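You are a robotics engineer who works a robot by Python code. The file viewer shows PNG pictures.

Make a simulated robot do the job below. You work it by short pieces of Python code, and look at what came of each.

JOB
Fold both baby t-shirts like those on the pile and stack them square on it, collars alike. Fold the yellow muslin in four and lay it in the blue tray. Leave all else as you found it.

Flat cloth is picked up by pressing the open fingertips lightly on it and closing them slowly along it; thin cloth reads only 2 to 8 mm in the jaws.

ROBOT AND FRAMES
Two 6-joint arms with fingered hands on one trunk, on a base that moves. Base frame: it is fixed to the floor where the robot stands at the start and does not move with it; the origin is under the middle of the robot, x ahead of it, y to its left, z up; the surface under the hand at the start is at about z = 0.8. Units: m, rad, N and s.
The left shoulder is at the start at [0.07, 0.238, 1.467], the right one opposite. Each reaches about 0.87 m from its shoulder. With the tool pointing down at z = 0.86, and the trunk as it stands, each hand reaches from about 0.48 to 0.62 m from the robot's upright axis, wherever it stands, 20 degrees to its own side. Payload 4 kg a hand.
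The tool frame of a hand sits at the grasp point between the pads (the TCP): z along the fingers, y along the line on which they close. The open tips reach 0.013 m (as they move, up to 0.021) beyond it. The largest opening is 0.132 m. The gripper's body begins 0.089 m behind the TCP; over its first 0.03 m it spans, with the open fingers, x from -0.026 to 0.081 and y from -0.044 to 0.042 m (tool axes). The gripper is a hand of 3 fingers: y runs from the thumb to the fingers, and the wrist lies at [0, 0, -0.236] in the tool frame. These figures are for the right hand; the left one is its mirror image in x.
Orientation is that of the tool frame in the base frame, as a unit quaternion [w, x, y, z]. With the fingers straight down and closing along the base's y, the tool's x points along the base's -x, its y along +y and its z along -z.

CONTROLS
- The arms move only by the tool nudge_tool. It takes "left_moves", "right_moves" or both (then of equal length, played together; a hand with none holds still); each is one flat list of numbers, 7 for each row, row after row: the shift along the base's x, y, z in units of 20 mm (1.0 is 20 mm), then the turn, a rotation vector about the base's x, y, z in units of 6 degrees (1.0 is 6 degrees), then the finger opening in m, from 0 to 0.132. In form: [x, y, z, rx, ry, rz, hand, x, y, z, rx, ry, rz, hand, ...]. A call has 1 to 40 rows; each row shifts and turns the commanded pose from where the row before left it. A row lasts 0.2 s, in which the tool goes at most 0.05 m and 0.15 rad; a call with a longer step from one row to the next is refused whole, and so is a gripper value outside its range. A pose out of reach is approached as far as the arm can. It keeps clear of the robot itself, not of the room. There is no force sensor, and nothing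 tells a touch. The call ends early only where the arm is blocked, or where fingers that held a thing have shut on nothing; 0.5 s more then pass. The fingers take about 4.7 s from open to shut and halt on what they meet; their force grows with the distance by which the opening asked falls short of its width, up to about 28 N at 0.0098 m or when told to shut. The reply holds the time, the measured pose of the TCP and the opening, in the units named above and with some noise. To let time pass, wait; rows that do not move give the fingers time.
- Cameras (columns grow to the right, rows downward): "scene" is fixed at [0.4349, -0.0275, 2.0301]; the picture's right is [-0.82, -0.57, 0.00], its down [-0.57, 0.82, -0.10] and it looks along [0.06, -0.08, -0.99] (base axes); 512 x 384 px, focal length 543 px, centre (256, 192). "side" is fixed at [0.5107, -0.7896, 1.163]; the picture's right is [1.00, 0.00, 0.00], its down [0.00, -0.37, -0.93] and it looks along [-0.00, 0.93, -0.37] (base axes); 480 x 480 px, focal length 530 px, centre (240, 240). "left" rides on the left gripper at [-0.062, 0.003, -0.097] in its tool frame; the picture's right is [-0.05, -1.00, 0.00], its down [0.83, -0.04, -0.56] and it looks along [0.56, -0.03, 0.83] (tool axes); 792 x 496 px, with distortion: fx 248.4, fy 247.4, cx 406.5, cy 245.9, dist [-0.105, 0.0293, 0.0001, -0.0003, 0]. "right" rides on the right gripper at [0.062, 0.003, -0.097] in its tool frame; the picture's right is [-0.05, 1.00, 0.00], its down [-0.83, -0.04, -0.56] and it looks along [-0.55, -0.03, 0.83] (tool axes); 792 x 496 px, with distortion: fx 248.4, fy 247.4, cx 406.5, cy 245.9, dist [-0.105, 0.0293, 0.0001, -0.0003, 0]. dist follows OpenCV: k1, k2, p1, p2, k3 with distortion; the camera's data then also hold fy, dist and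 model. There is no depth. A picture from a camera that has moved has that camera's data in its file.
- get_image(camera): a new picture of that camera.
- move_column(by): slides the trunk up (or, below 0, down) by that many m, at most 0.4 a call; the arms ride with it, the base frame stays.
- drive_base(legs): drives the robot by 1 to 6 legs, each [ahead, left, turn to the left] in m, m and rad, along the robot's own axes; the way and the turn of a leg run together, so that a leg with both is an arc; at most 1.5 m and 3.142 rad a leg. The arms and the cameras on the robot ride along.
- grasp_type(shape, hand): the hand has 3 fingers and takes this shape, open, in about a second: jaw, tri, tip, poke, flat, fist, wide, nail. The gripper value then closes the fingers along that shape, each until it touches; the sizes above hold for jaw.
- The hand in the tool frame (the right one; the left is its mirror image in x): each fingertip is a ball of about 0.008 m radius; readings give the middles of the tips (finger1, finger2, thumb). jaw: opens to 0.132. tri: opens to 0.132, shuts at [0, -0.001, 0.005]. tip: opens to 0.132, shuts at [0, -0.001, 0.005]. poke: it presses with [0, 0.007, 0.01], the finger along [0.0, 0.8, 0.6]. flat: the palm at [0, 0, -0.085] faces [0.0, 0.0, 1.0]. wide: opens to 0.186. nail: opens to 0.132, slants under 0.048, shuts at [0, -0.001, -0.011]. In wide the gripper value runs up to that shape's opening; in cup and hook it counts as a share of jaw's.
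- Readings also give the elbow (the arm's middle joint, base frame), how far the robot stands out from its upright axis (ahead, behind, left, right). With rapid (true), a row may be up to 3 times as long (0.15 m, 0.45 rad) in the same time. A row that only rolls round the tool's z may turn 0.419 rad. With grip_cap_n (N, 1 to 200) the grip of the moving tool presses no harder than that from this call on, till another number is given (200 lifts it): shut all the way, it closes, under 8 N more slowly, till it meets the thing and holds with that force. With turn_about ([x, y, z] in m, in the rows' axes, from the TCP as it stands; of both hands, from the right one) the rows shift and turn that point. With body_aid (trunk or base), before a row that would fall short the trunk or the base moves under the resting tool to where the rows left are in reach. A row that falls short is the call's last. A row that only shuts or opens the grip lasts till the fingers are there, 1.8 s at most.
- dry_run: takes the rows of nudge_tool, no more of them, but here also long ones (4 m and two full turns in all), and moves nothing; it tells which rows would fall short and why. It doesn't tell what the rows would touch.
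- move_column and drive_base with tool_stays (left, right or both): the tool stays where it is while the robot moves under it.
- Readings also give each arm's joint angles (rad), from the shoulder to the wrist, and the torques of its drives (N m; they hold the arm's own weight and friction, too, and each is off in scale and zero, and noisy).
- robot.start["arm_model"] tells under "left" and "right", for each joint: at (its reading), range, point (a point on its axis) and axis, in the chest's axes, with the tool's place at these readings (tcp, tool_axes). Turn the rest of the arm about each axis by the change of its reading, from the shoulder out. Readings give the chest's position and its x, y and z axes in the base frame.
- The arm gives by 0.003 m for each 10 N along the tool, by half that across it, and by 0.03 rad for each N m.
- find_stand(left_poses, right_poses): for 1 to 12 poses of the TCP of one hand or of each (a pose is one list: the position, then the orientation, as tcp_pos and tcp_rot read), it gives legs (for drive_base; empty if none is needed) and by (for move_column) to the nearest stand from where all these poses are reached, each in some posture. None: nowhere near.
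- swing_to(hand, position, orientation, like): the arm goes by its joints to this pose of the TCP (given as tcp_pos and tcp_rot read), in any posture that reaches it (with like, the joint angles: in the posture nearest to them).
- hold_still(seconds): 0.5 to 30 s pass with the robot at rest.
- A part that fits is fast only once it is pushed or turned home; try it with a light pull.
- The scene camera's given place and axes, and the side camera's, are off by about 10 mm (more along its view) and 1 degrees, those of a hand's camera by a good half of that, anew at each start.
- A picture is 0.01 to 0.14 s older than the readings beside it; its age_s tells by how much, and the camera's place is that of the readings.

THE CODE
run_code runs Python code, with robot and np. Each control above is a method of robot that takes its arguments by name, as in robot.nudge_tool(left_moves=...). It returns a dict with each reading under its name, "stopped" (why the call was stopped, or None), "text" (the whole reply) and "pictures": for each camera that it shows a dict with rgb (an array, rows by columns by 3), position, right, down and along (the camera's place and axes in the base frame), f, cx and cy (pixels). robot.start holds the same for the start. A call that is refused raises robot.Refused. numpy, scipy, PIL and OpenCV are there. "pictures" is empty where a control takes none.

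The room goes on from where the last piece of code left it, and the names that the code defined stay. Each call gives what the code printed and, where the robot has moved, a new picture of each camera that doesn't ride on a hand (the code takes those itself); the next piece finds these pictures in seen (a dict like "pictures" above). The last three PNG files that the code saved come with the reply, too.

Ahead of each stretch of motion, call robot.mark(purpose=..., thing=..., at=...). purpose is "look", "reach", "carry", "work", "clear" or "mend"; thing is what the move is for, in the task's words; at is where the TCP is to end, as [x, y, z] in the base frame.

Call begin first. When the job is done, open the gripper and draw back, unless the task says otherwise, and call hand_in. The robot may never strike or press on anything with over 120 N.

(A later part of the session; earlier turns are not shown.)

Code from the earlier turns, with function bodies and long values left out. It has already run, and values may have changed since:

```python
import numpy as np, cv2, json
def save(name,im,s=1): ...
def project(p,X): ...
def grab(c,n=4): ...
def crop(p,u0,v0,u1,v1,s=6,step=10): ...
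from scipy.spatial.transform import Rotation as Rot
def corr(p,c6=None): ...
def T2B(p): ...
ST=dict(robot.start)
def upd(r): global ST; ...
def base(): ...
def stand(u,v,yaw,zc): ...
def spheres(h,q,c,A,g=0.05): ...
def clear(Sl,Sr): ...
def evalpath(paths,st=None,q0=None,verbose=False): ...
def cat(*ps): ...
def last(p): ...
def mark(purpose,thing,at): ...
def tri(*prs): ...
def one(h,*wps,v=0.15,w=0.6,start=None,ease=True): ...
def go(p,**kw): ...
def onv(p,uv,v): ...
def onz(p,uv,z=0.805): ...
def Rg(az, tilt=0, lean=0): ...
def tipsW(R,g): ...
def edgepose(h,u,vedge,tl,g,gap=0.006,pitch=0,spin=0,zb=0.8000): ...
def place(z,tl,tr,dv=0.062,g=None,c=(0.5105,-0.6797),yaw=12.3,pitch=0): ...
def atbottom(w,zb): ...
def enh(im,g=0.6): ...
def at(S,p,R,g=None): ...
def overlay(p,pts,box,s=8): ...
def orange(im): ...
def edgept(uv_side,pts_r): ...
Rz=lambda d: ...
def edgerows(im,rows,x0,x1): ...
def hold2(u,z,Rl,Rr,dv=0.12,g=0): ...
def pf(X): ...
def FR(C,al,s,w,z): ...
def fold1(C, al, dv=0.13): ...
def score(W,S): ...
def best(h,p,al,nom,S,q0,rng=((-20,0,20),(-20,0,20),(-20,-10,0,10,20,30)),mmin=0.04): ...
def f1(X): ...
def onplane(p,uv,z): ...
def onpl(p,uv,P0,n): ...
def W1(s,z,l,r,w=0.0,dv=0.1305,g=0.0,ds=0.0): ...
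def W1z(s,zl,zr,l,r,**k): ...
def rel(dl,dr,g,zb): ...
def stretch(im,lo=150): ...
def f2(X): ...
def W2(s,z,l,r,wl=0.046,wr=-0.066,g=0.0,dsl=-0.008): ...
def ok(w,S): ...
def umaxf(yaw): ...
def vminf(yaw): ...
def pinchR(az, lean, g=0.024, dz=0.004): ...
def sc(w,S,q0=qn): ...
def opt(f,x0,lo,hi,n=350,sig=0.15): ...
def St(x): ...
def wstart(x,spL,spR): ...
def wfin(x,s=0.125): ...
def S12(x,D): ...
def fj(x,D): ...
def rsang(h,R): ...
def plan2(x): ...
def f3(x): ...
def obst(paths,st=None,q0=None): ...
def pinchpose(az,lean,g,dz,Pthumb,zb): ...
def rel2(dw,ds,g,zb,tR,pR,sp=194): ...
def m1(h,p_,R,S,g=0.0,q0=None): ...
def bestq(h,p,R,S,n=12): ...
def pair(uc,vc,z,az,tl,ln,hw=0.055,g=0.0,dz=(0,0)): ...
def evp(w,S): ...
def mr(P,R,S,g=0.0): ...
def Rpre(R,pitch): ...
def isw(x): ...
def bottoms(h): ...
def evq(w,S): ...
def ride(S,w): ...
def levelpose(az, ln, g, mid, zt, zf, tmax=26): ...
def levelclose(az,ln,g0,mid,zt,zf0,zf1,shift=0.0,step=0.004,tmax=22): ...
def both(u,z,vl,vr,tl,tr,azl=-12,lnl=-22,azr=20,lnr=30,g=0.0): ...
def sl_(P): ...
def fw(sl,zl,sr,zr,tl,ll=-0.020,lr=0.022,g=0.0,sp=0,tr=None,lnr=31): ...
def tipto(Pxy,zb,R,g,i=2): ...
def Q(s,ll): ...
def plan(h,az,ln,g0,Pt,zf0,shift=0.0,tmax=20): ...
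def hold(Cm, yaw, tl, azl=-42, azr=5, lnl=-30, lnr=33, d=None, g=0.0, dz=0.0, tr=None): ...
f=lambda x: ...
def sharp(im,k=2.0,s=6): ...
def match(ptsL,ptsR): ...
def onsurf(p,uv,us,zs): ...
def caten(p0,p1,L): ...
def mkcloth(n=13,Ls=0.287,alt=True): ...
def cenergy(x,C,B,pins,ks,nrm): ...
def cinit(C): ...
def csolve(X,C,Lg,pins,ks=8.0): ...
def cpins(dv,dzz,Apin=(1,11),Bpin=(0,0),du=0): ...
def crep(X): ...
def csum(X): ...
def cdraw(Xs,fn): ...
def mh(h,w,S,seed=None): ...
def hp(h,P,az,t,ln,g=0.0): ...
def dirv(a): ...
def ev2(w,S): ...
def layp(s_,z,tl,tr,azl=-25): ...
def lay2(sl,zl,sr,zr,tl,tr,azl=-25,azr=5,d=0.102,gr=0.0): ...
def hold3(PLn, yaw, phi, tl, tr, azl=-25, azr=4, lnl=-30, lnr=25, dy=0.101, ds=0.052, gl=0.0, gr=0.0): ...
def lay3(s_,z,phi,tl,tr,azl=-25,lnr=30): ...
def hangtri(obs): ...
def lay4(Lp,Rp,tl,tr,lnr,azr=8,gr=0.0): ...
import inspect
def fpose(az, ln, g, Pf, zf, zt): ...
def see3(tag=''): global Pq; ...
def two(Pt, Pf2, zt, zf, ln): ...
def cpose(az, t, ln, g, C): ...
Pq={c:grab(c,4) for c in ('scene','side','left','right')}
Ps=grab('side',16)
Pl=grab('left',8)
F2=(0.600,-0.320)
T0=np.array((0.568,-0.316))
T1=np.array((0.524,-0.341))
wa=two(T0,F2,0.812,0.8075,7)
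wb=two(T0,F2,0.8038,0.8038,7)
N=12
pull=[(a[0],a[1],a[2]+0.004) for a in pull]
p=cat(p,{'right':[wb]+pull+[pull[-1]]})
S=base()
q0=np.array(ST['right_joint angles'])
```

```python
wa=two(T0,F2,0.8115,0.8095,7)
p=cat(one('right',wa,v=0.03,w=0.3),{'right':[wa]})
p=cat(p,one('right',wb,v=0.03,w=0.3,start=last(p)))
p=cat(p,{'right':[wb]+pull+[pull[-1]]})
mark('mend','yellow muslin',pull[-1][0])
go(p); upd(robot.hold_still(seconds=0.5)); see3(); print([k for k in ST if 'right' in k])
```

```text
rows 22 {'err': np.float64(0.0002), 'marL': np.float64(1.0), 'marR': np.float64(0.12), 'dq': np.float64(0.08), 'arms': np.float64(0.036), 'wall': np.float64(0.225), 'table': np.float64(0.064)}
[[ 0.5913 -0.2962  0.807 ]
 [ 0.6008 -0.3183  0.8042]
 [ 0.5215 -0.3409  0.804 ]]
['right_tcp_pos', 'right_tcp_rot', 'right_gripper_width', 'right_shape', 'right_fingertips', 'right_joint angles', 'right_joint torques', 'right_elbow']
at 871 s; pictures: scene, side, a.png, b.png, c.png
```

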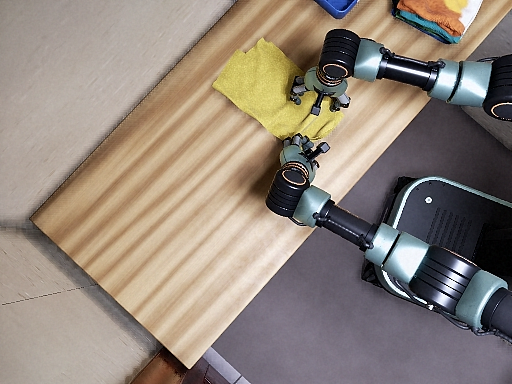

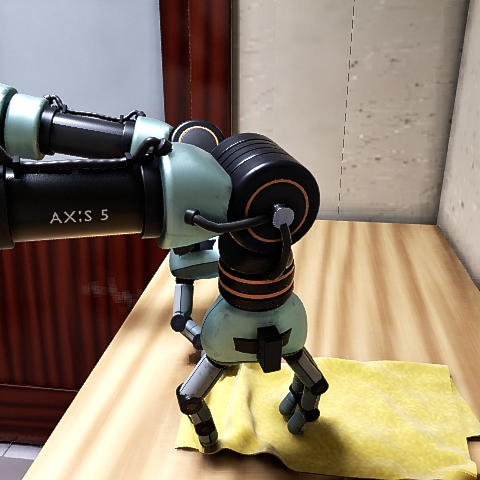

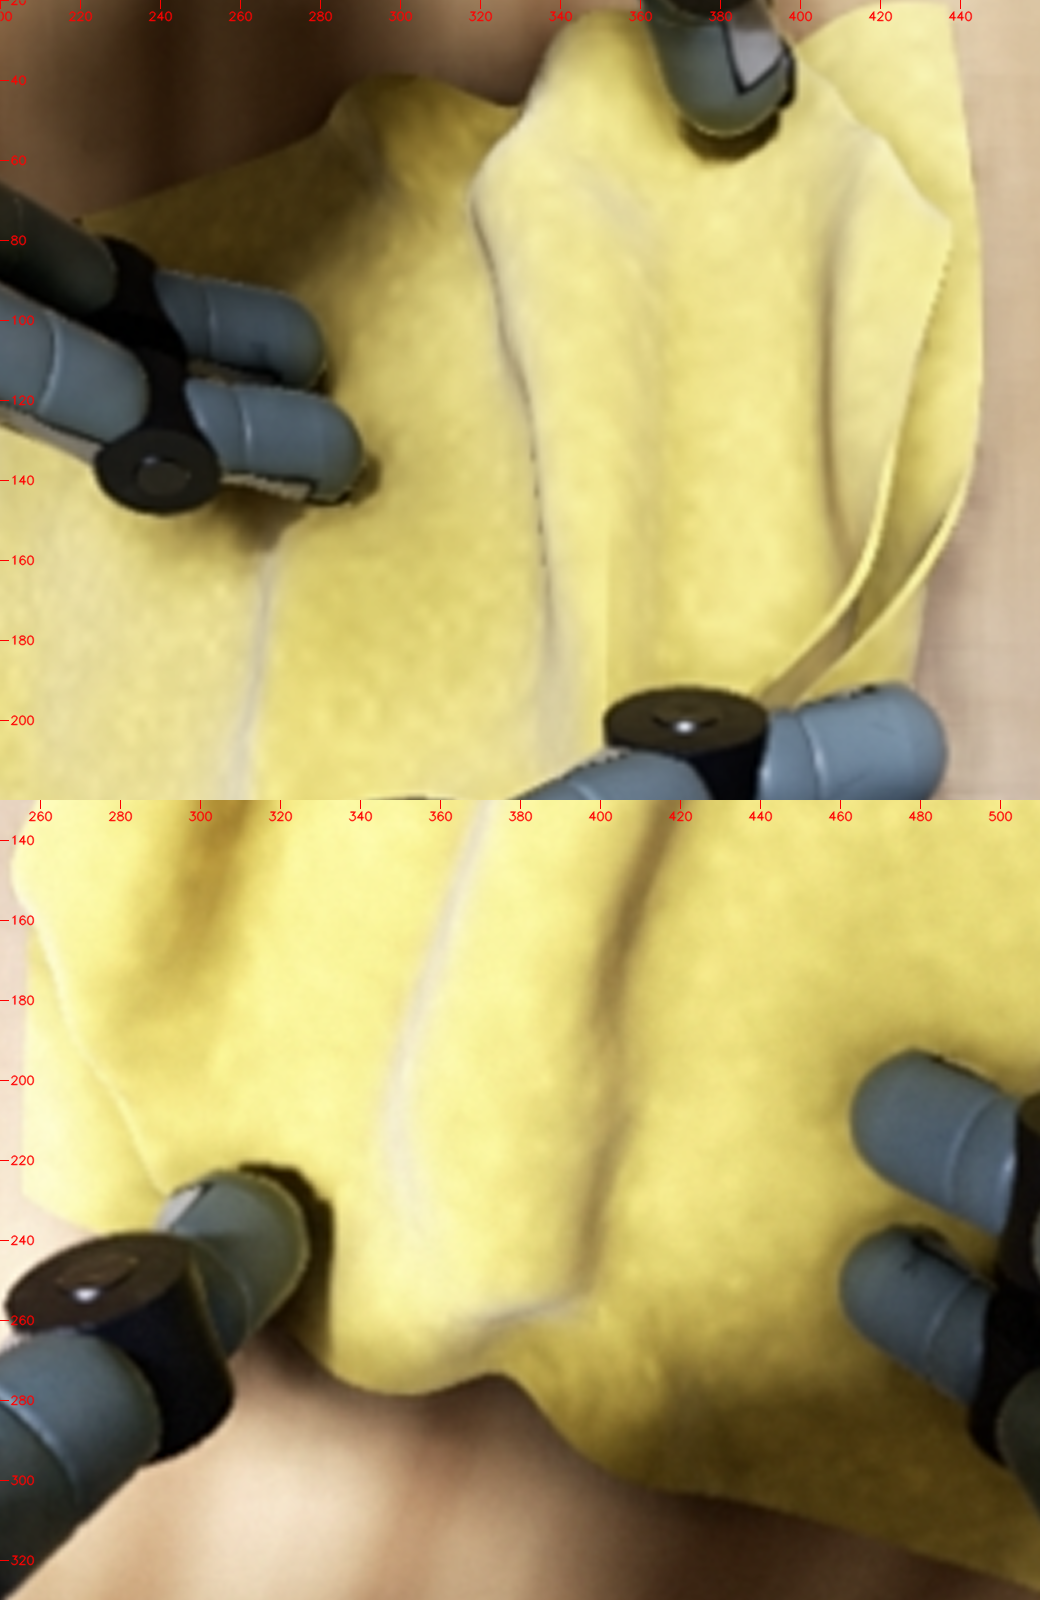

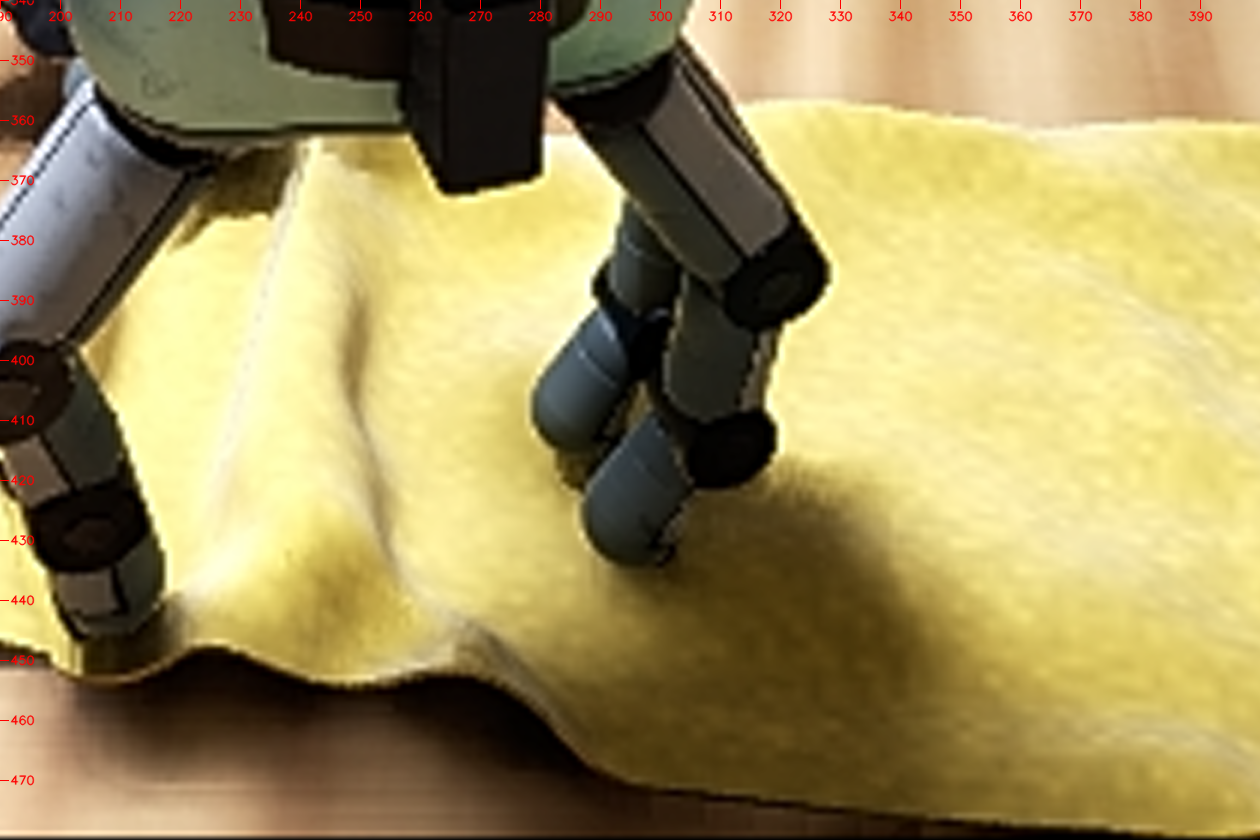

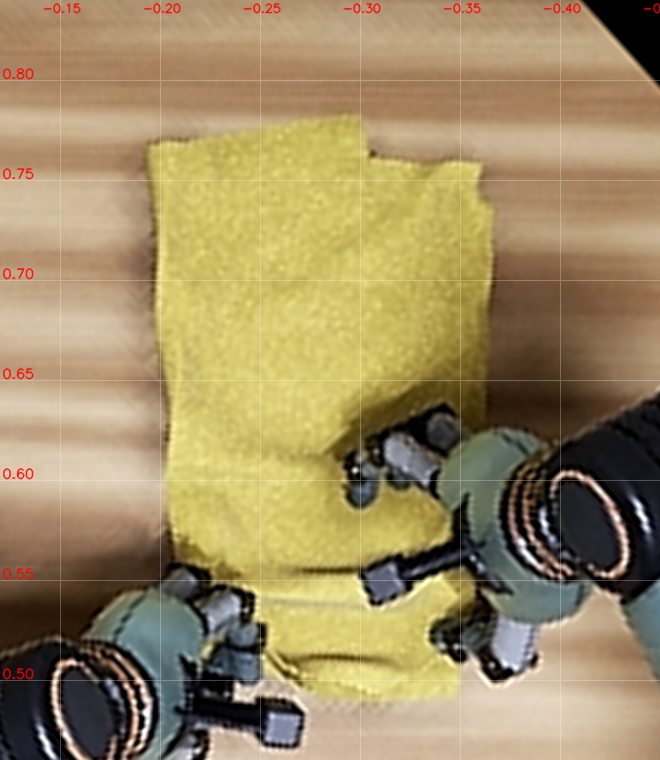

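```python
Ps=grab('side',16); Pl=grab('left',8); Pr=grab('right',8)
save('b.png',crop(sharp(Ps['rgb'],0.8,1.0),165,385,305,480,9,10))
save('a.png',np.vstack([crop(enh(Pl['rgb']),300,0,470,140,6,10),crop(enh(Pr['rgb']),235,120,405,300,6,10)]))
print('hem kink',tri((Pl,(437,77)),(Pr,(253,148))))
print('B corner',tri((Pl,(437,21)),(Pr,(256,229))))
for uv in [(444,70),(446,110),(443,140)]: print('B hem',f(onz(Pl,uv,0.803)))
print('ridge',tri((Pl,(318,70)),(Pr,(397,255))))
for uv in [(198,451),(207,454),(225,448),(247,454),(268,452),(285,466),(297,471),(340,476)]: print(uv,f(onz(Ps,uv,0.803)),np.round(onv(Ps,uv,-0.355),3))
```

```text
hem kink (array([ 0.493 , -0.3045,  0.8173]), array([0.0002, 0.0002]))
B corner (array([ 0.4916, -0.3487,  0.8029]), array([0.0001, 0.0001]))
B hem (0.49, -0.318)
B hem (0.491, -0.294)
B hem (0.494, -0.278)
ridge (array([ 0.5654, -0.3342,  0.8098]), array([0.0001, 0.0001]))
(198, 451) (0.514, -0.351) [ 0.515 -0.355  0.807]
(207, 454) (0.523, -0.354) [ 0.523 -0.355  0.804]
(225, 448) (0.538, -0.344) [ 0.54  -0.355  0.813]
(247, 454) (0.559, -0.349) [ 0.56  -0.355  0.809]
(268, 452) (0.578, -0.344) [ 0.578 -0.355  0.813]
(285, 466) (0.594, -0.359) [ 0.594 -0.355  0.799]
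(297, 471) (0.604, -0.363) [ 0.604 -0.355  0.795]
(340, 476) (0.641, -0.364) [ 0.642 -0.355  0.794]
at 871 s; pictures: b.png, a.png
```

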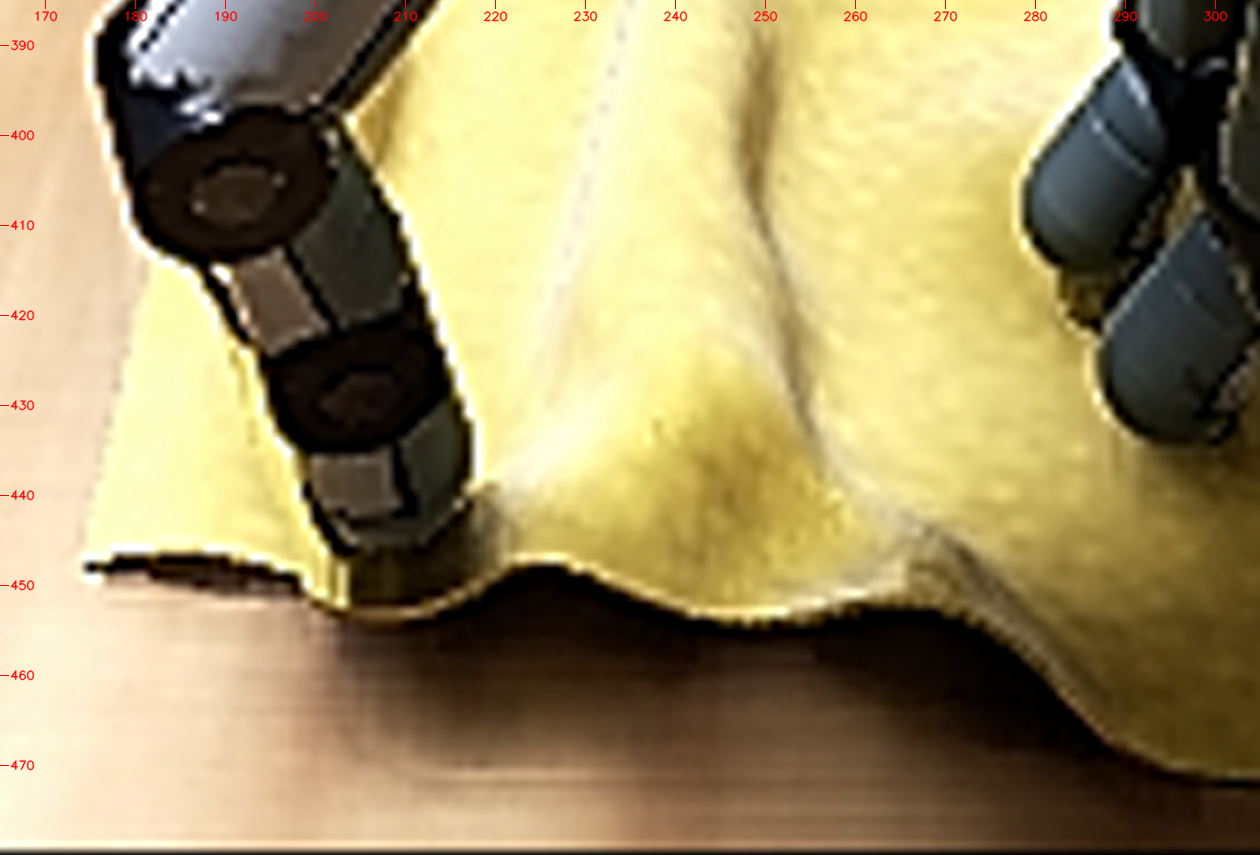

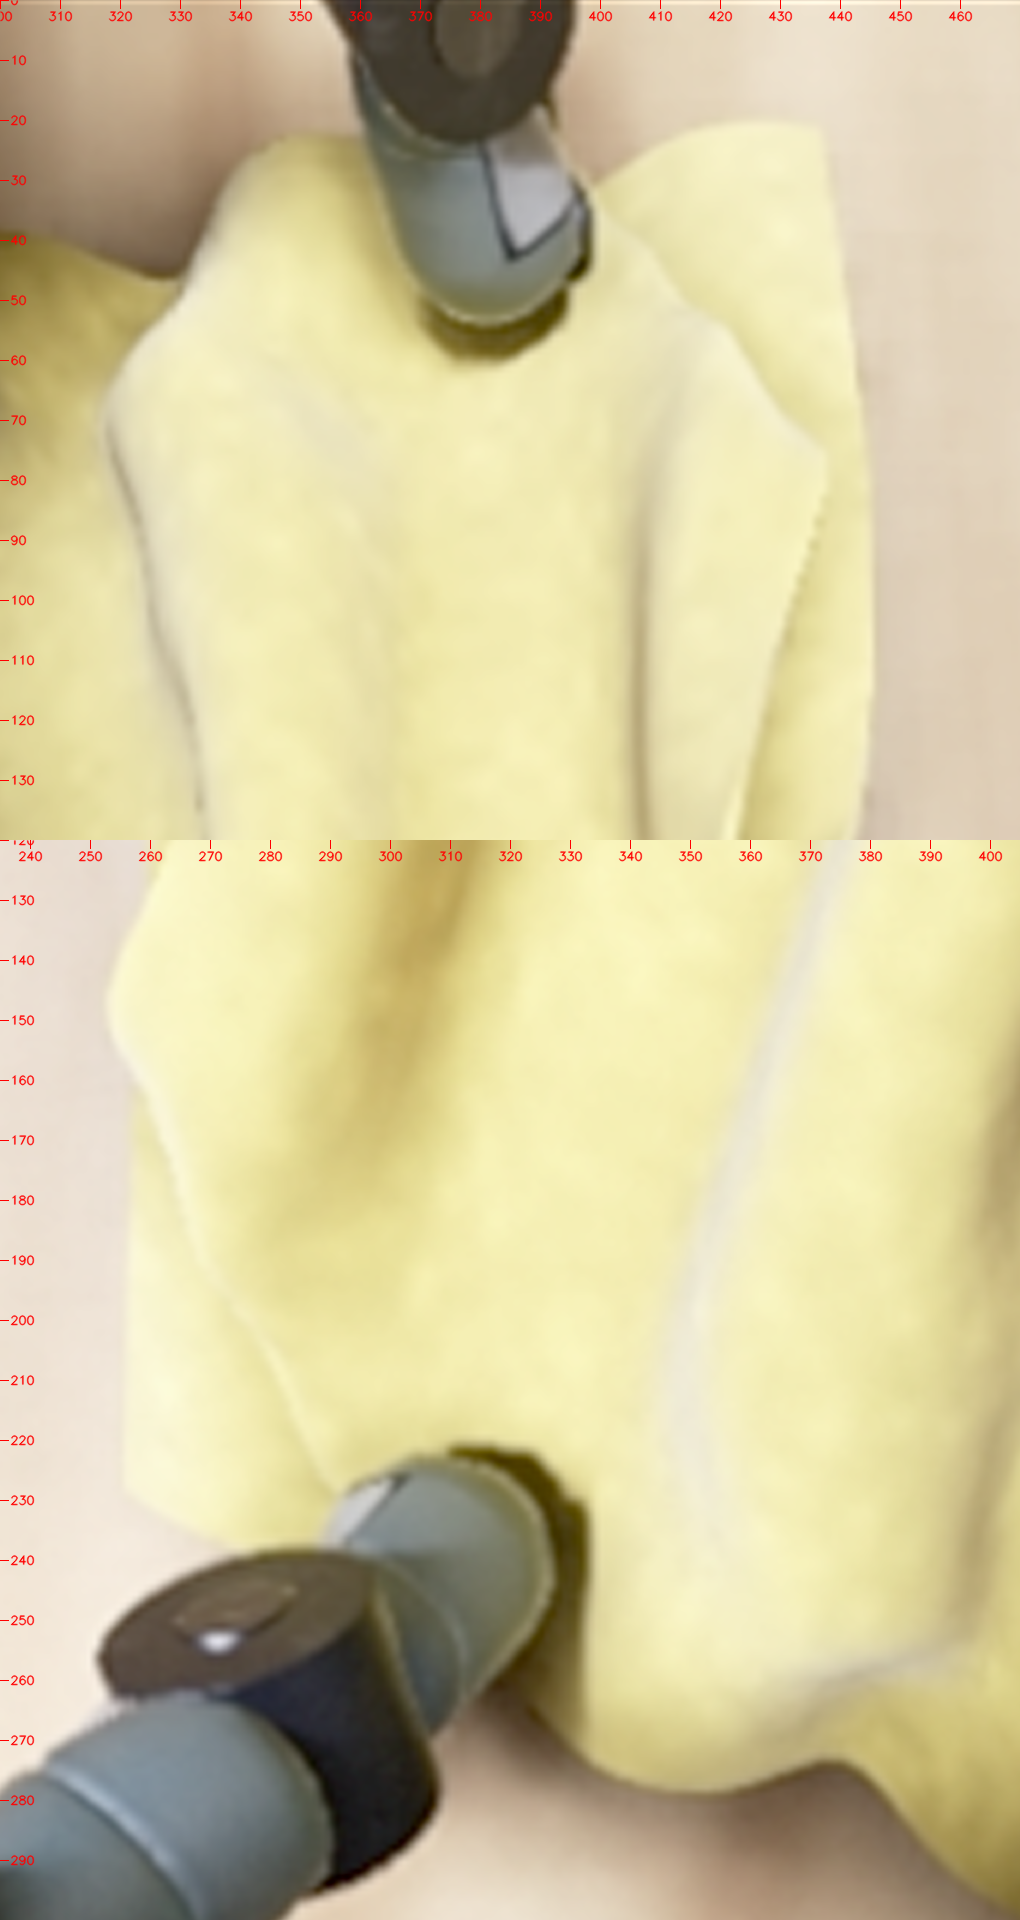

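```python
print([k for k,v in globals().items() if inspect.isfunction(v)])
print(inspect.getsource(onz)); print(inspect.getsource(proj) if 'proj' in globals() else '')
save('a.png',crop(Pr,280,180,792,420,2.6,20))
save('b.png',crop(Ps,160,340,480,480,4,20))
save('c.png',crop(Pl,80,0,460,200,3.4,20))
```

```text
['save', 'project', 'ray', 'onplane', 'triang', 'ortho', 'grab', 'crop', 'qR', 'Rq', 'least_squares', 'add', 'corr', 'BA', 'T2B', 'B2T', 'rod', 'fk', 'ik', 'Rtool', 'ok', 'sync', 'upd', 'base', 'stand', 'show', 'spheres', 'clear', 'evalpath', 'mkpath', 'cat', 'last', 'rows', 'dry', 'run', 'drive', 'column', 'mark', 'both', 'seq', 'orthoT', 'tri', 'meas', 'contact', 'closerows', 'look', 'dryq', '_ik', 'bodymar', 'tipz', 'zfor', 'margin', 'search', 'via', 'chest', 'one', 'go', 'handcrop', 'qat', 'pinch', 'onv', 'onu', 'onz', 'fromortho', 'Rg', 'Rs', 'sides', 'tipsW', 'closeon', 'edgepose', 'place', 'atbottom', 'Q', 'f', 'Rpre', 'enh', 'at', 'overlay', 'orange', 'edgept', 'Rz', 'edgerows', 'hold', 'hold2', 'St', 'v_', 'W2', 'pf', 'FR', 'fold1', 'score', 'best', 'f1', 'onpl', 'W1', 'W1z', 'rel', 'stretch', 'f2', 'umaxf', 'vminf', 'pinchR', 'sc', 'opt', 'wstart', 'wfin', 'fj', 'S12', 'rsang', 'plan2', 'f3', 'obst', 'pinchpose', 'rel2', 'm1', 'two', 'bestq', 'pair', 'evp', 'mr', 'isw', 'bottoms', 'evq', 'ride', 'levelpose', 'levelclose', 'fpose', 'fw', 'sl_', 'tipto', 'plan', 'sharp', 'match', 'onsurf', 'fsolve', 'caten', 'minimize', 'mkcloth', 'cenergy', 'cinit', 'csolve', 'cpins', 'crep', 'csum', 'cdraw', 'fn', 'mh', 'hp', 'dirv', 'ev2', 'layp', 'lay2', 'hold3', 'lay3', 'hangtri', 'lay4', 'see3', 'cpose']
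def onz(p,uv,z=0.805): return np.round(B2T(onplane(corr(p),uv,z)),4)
at 871 s; pictures: a.png, b.png, c.png
```

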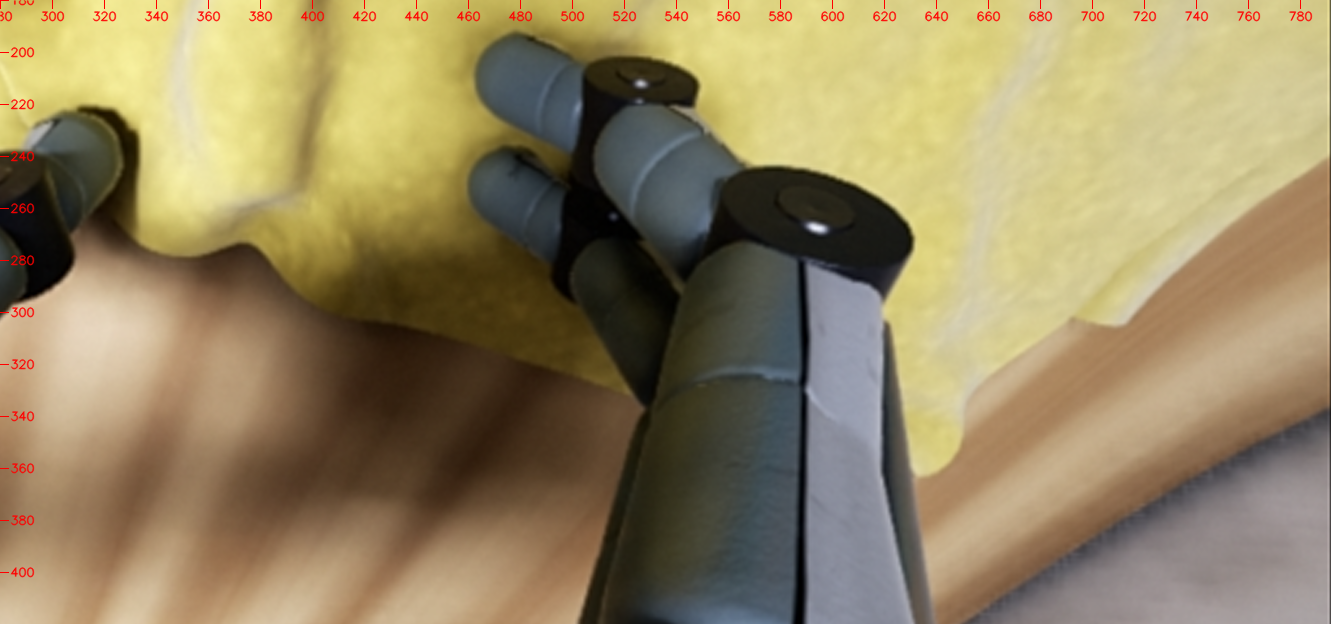

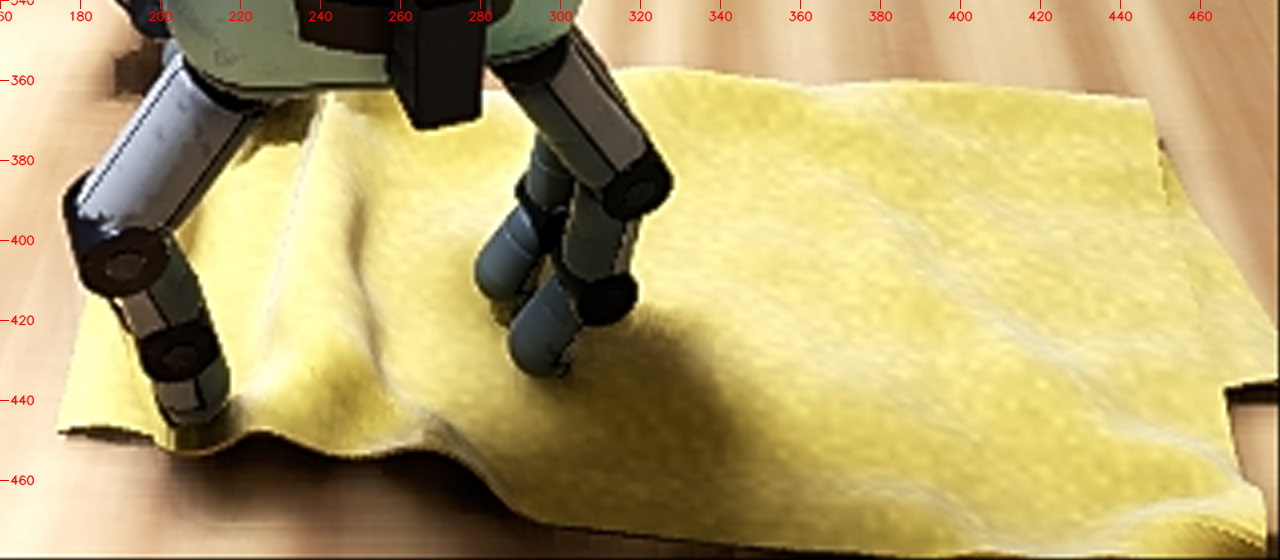

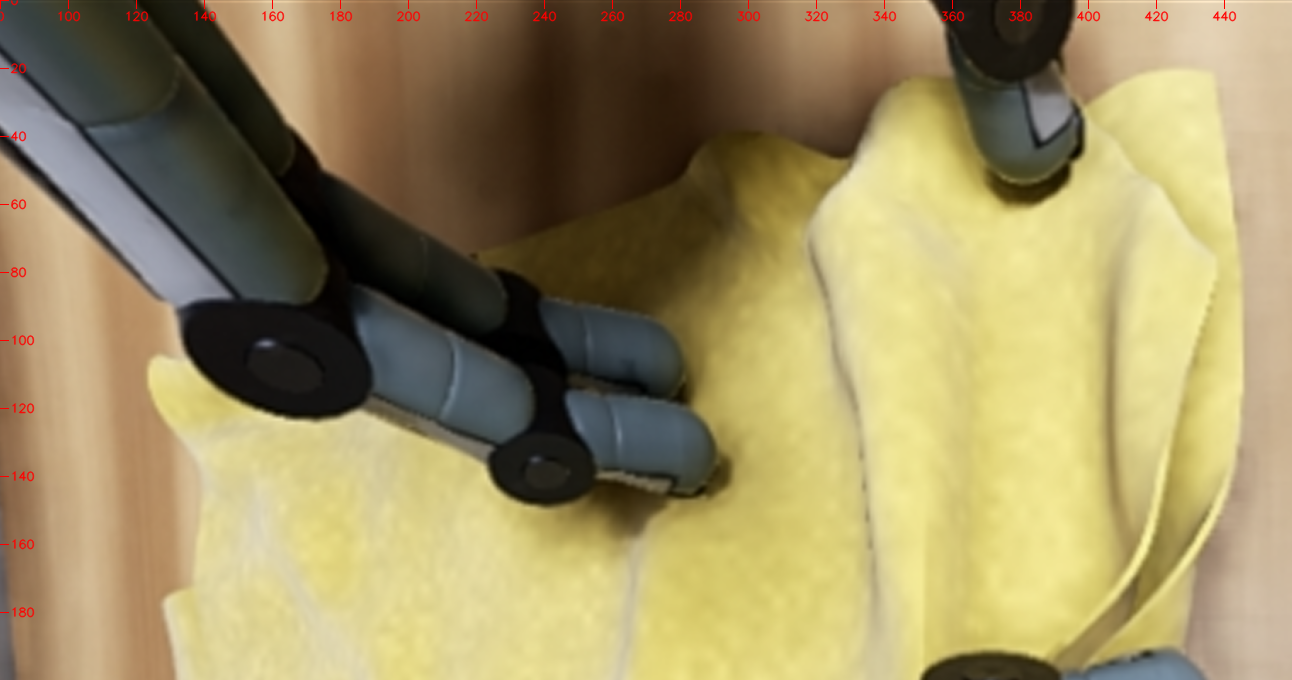

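```python
def edge3(ps,uvs,p2,curve,zr=(0.798,0.84)):
    cv_=np.array(curve,float); dense=np.vstack([np.linspace(a,b,20) for a,b in zip(cv_[:-1],cv_[1:])]); out=[]
    for uv in uvs:
        best=None
        for z in np.arange(*zr,0.0005):
            X=onz(ps,uv,z); q=np.array(project(corr(p2),T2B(X))).ravel()[:2]; d=np.linalg.norm(dense-q,axis=1).min()
            if best is None or d<best[0]: best=(d,X)
        out.append(best[1]); print(uv,best[1],round(best[0],1))
    out=np.array(out); return np.linalg.norm(np.diff(out,axis=0),axis=1).sum()
uvs=[(215,452),(225,448),(235,451),(247,454),(258,453),(268,452),(277,457),(285,466),(297,471),(320,474)]
print(edge3(Ps,uvs,Pr,[(322,263),(335,274),(352,279),(365,276),(373,273),(382,279),(390,290),(400,299),(420,304),(450,311),(490,324)]))
print(edge3(Ps,uvs,Pl,[(360,22),(348,22),(340,29),(333,42),(327,47),(315,43),(303,38),(291,40),(281,53),(250,64),(220,75)]))
```

```text
(215, 452) [ 0.5304 -0.3543  0.807 ] 0.2
(225, 448) [ 0.5395 -0.3541  0.8125] 0.5
(235, 451) [ 0.5487 -0.355   0.811 ] 0.4
(247, 454) [ 0.5592 -0.3521  0.806 ] 0.4
(258, 453) [ 0.5693 -0.3554  0.8115] 0.3
(268, 452) [ 0.5782 -0.3562  0.8145] 0.6
(277, 457) [ 0.5864 -0.358   0.8115] 0.7
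(285, 466) [ 0.5937 -0.3619  0.806 ] 0.6
(297, 471) [ 0.6044 -0.3638  0.8035] 0.7
(320, 474) [ 0.6243 -0.3641  0.803 ] 0.9
0.10328829295139086
(215, 452) [ 0.5309 -0.3569  0.8095] 8.2
(225, 448) [ 0.5396 -0.3547  0.813 ] 0.3
(235, 451) [ 0.5487 -0.355   0.811 ] 0.3
(247, 454) [ 0.5592 -0.3521  0.806 ] 0.1
(258, 453) [ 0.5692 -0.3543  0.8105] 0.2
(268, 452) [ 0.5782 -0.3557  0.814 ] 0.6
(277, 457) [ 0.5864 -0.358   0.8115] 0.6
(285, 466) [ 0.5937 -0.3619  0.806 ] 0.5
(297, 471) [ 0.6044 -0.3628  0.8025] 0.1
(320, 474) [ 0.6243 -0.3636  0.8025] 0.6
0.10190499550575027
at 871 s; pictures: none, as the robot has not moved
```

```python
save('a.png',crop(enh(Pr['rgb']),220,0,400,180,6,10))
save('b.png',crop(enh(Pl['rgb']),380,60,470,210,7,10))
```

```text
at 871 s; pictures: a.png, b.png
```

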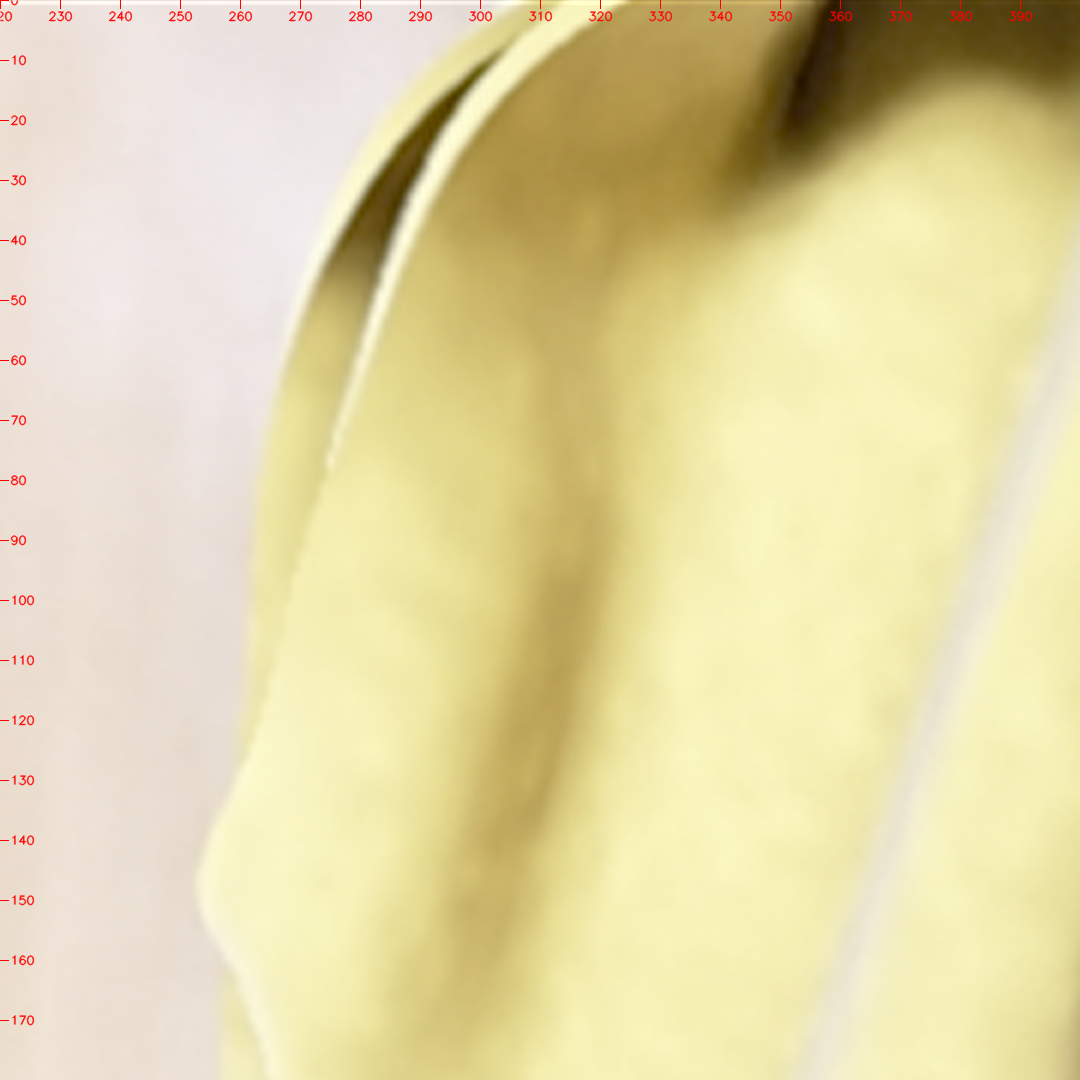

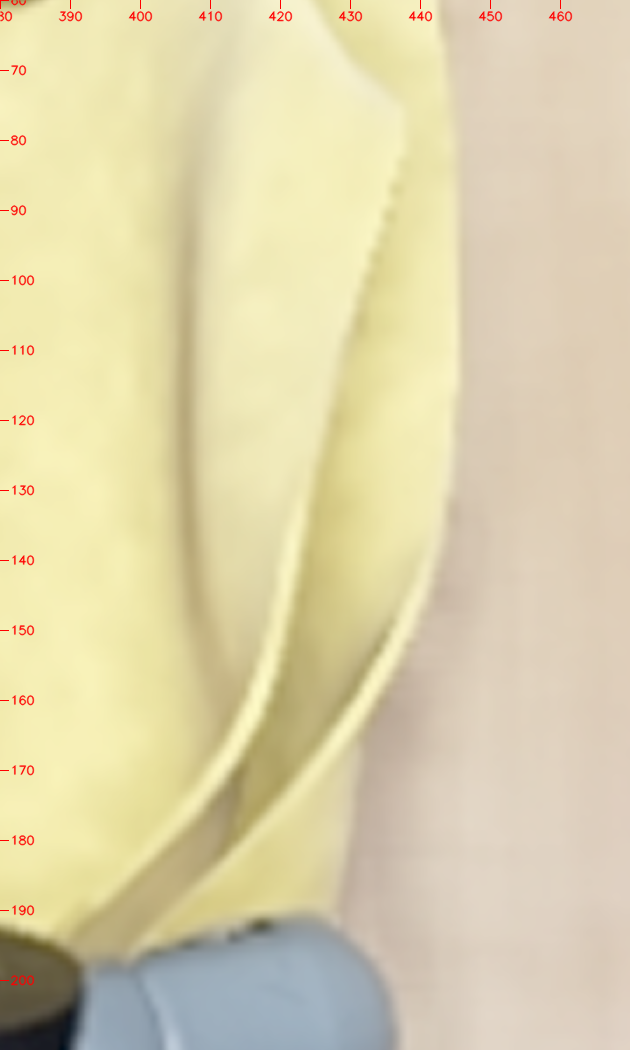

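```python
print('A hem'); edge3(Pl,[(437,80),(433,95),(429,110),(425,128),(422,145),(418,160),(410,172)],Pr,[(253,148),(256,138),(262,125),(268,100),(274,80),(281,55),(288,32),(297,15),(308,3)],(0.80,0.85))
print('B hem'); edge3(Pl,[(444,75),(446,100),(445,125),(441,145),(433,160),(422,173)],Pr,[(256,229),(257,175),(260,125),(262,90),(266,62),(274,40),(285,20),(303,2)],(0.798,0.85))
print('fold'); edge3(Pl,[(430,70),(424,58),(413,49),(407,40),(400,34)],Pr,[(253,150),(260,162),(265,177),(270,192),(279,204),(286,218),(291,228)],(0.798,0.85))
S=base(); qL=np.array(ST['left_joint angles']); SL=spheres('left',qL,*S,0.0)
for az in (0,15,30):
  for t in (10,20,30):
    row=[]
    for ln in (15,25,35):
        R=Rg(az,t,ln); r=[]
        for Pt in ((0.483,-0.290),(0.515,-0.288),(0.51,-0.365)):
            w=tipto(Pt,0.804,R,0.04); m,q=mh('right',w,S,q0); r.append((m,clear(SL,spheres('right',q,*S,0.04))[0]))
        r=np.array(r); row.append(np.round(r.min(0),3).tolist())
    print(az,t,row)
```

```text
A hem
(437, 80) [ 0.493  -0.3033  0.817 ] 0.4
(433, 95) [ 0.4955 -0.2953  0.818 ] 0.2
(429, 110) [ 0.4977 -0.2865  0.8205] 0.3
(425, 128) [ 0.5    -0.277   0.8225] 0.3
(422, 145) [ 0.5017 -0.2684  0.824 ] 0.4
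(418, 160) [ 0.5038 -0.261   0.8255] 0.5
(410, 172) [ 0.5074 -0.2554  0.8275] 0.5
B hem
(444, 75) [ 0.4902 -0.3125  0.8065] 0.4
(446, 100) [ 0.4902 -0.2972  0.808 ] 0.4
(445, 125) [ 0.4914 -0.2813  0.813 ] 0.1
(441, 145) [ 0.4938 -0.2699  0.8165] 0.3
(433, 160) [ 0.4978 -0.262   0.8195] 0.7
(422, 173) [ 0.503  -0.2556  0.8225] 0.6
fold
(430, 70) [ 0.4963 -0.311   0.815 ] 0.3
(424, 58) [ 0.4994 -0.3212  0.8115] 0.3
(413, 49) [ 0.5055 -0.3307  0.8085] 0.2
(407, 40) [ 0.5096 -0.3417  0.8035] 0.7
(400, 34) [ 0.5113 -0.3383  0.8125] 4.1
0 10 [[-0.121, -0.011], [-0.06, 0.008], [0.008, 0.03]]
0 20 [[-0.235, -0.017], [-0.17, 0.004], [-0.098, 0.027]]
0 30 [[-0.58, -0.016], [-0.288, 0.003], [-0.211, 0.024]]
15 10 [[-0.077, -0.016], [0.003, 0.005], [0.082, 0.018]]
15 20 [[-0.169, -0.013], [-0.079, 0.007], [0.009, 0.022]]
15 30 [[-0.265, -0.01], [-0.17, 0.01], [-0.076, 0.028]]
30 10 [[-0.035, -0.017], [0.056, 0.002], [0.144, 0.004]]
30 20 [[-0.105, -0.006], [-0.004, 0.005], [0.088, 0.009]]
30 30 [[-0.171, -0.001], [-0.062, 0.011], [0.036, 0.015]]
at 871 s; pictures: none, as the robot has not moved
```

```python
PLn=np.array([0.516,-0.225,0.820])
def evalcfg(S,Lw,R,pts,g):
    mL,qL_=mh('left',Lw,S,qL); SL=spheres('left',qL_,*S,0.0); r=[]
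    for Pt in pts:
        w=tipto(Pt,0.804,R,g); m,q=mh('right',w,S,q0); r.append((m,clear(SL,spheres('right',q,*S,g))[0]))
    r=np.array(r).min(0); return mL,r[0],r[1]
pts=((0.482,-0.297),(0.515,-0.293),(0.505,-0.365))
res=[]
for sname,S_ in (('now',base()),('back',stand(-0.098,-0.426,20.2,1.319))):
  for azl,tl,lnl in ((-17,20,-30),(-35,20,-35),(-17,20,-40),(0,20,-38)):
    Lw=hp('left',PLn,azl,tl,lnl)
    for az in (0,20,40,60):
      for t in (15,25):
        for ln in (5,20,35):
            a=evalcfg(S_,Lw,Rg(az,t,ln),pts,0.028); res.append((min(a[0],a[1],a[2]*5),sname,azl,lnl,az,t,ln,*np.round(a,3)))
res.sort(key=lambda x:-x[0])
for r in [r for r in res if r[1]=='now'][:10]: print(r[1:7],[float(x) for x in r[7:]])
for r in [r for r in res if r[1]=='back'][:12]: print(r[1:7],[float(x) for x in r[7:]])
```

```text
('now', 0, -38, 40, 25, 35) [0.076, 0.113, 0.014]
('now', -17, -30, 20, 15, 35) [0.104, 0.071, 0.019]
('now', 0, -38, 20, 15, 35) [0.076, 0.071, 0.021]
('now', -17, -30, 40, 25, 35) [0.104, 0.113, 0.012]
('now', 0, -38, 40, 15, 35) [0.076, 0.153, 0.01]
('now', -17, -30, 60, 25, 35) [0.104, 0.197, 0.006]
('now', -17, -30, 40, 15, 35) [0.104, 0.153, 0.006]
('now', 0, -38, 60, 25, 35) [0.076, 0.197, 0.005]
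('now', -17, -30, 40, 15, 20) [0.104, 0.009, 0.004]
('now', 0, -38, 40, 15, 20) [0.076, 0.009, 0.008]
('back', 0, -38, 0, 15, 20) [-0.123, -0.054, 0.005]
('back', 0, -38, 0, 15, 35) [-0.123, 0.041, 0.036]
('back', 0, -38, 0, 25, 35) [-0.123, -0.059, 0.034]
('back', 0, -38, 20, 15, 5) [-0.123, -0.089, -0.018]
('back', 0, -38, 20, 15, 20) [-0.123, 0.029, 0.009]
('back', 0, -38, 20, 15, 35) [-0.123, 0.149, 0.021]
('back', 0, -38, 20, 25, 20) [-0.123, -0.044, 0.01]
('back', 0, -38, 20, 25, 35) [-0.123, 0.084, 0.026]
('back', 0, -38, 40, 15, 5) [-0.123, -0.046, -0.012]
('back', 0, -38, 40, 15, 20) [-0.123, 0.103, 0.008]
('back', 0, -38, 40, 25, 5) [-0.123, -0.098, 0.003]
('back', 0, -38, 40, 25, 20) [-0.123, 0.056, 0.011]
at 871 s; pictures: none, as the robot has not moved
```

```python
Ta=np.array((0.5215,-0.341)); Tb=np.array((0.518,-0.343)); Fa=np.array((0.601,-0.3183)); Fb=np.array((0.572,-0.346))
w1=two(Ta,Fa+(Fb-Fa)*0.15,0.807,0.816,9)
w2=two(Tb,Fb+[0.004,0.004],0.808,0.818,10)
w3=two(Tb,Fb,0.8045,0.8032,11)
Te=np.array((0.544,-0.338)); Fe=np.array((0.5627,-0.3475))
N=8; cl=[two(Tb+(Te-Tb)*k/N,Fb+(Fe-Fb)*k/N,0.8045+0.001*k/N,0.8032+0.0008*k/N,11) for k in range(1,N+1)]
print([round(c[2],4) for c in cl],round(w3[2],4))
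cl=[(c[0],c[1],max(c[2],0)) for c in cl]+[(cl[-1][0],cl[-1][1],0.0)]*3
p=cat(one('right',w1,w2,w3,v=0.04,w=0.35),{'right':[w3]+cl})
print(evalpath(p)[0])
mark('mend','yellow muslin',cl[-1][0])
go(p); see3(); print(ST['right_gripper_width'])
```

```text
[np.float64(0.0313), np.float64(0.0268), np.float64(0.0223), np.float64(0.0179), np.float64(0.0134), np.float64(0.009), np.float64(0.0046), np.float64(0.0002)] 0.0357
{'err': np.float64(0.0002), 'marL': np.float64(1.0), 'marR': np.float64(0.01), 'dq': np.float64(0.13), 'arms': np.float64(0.034), 'wall': np.float64(0.225), 'table': np.float64(0.064)}
rows 22 {'err': np.float64(0.0002), 'marL': np.float64(1.0), 'marR': np.float64(0.01), 'dq': np.float64(0.13), 'arms': np.float64(0.034), 'wall': np.float64(0.225), 'table': np.float64(0.064)}
[[ 0.5519 -0.3244  0.811 ]
 [ 0.5564 -0.3481  0.8056]
 [ 0.5542 -0.3368  0.812 ]]
0.0
at 876 s; pictures: scene, side, a.png, b.png, c.png
```

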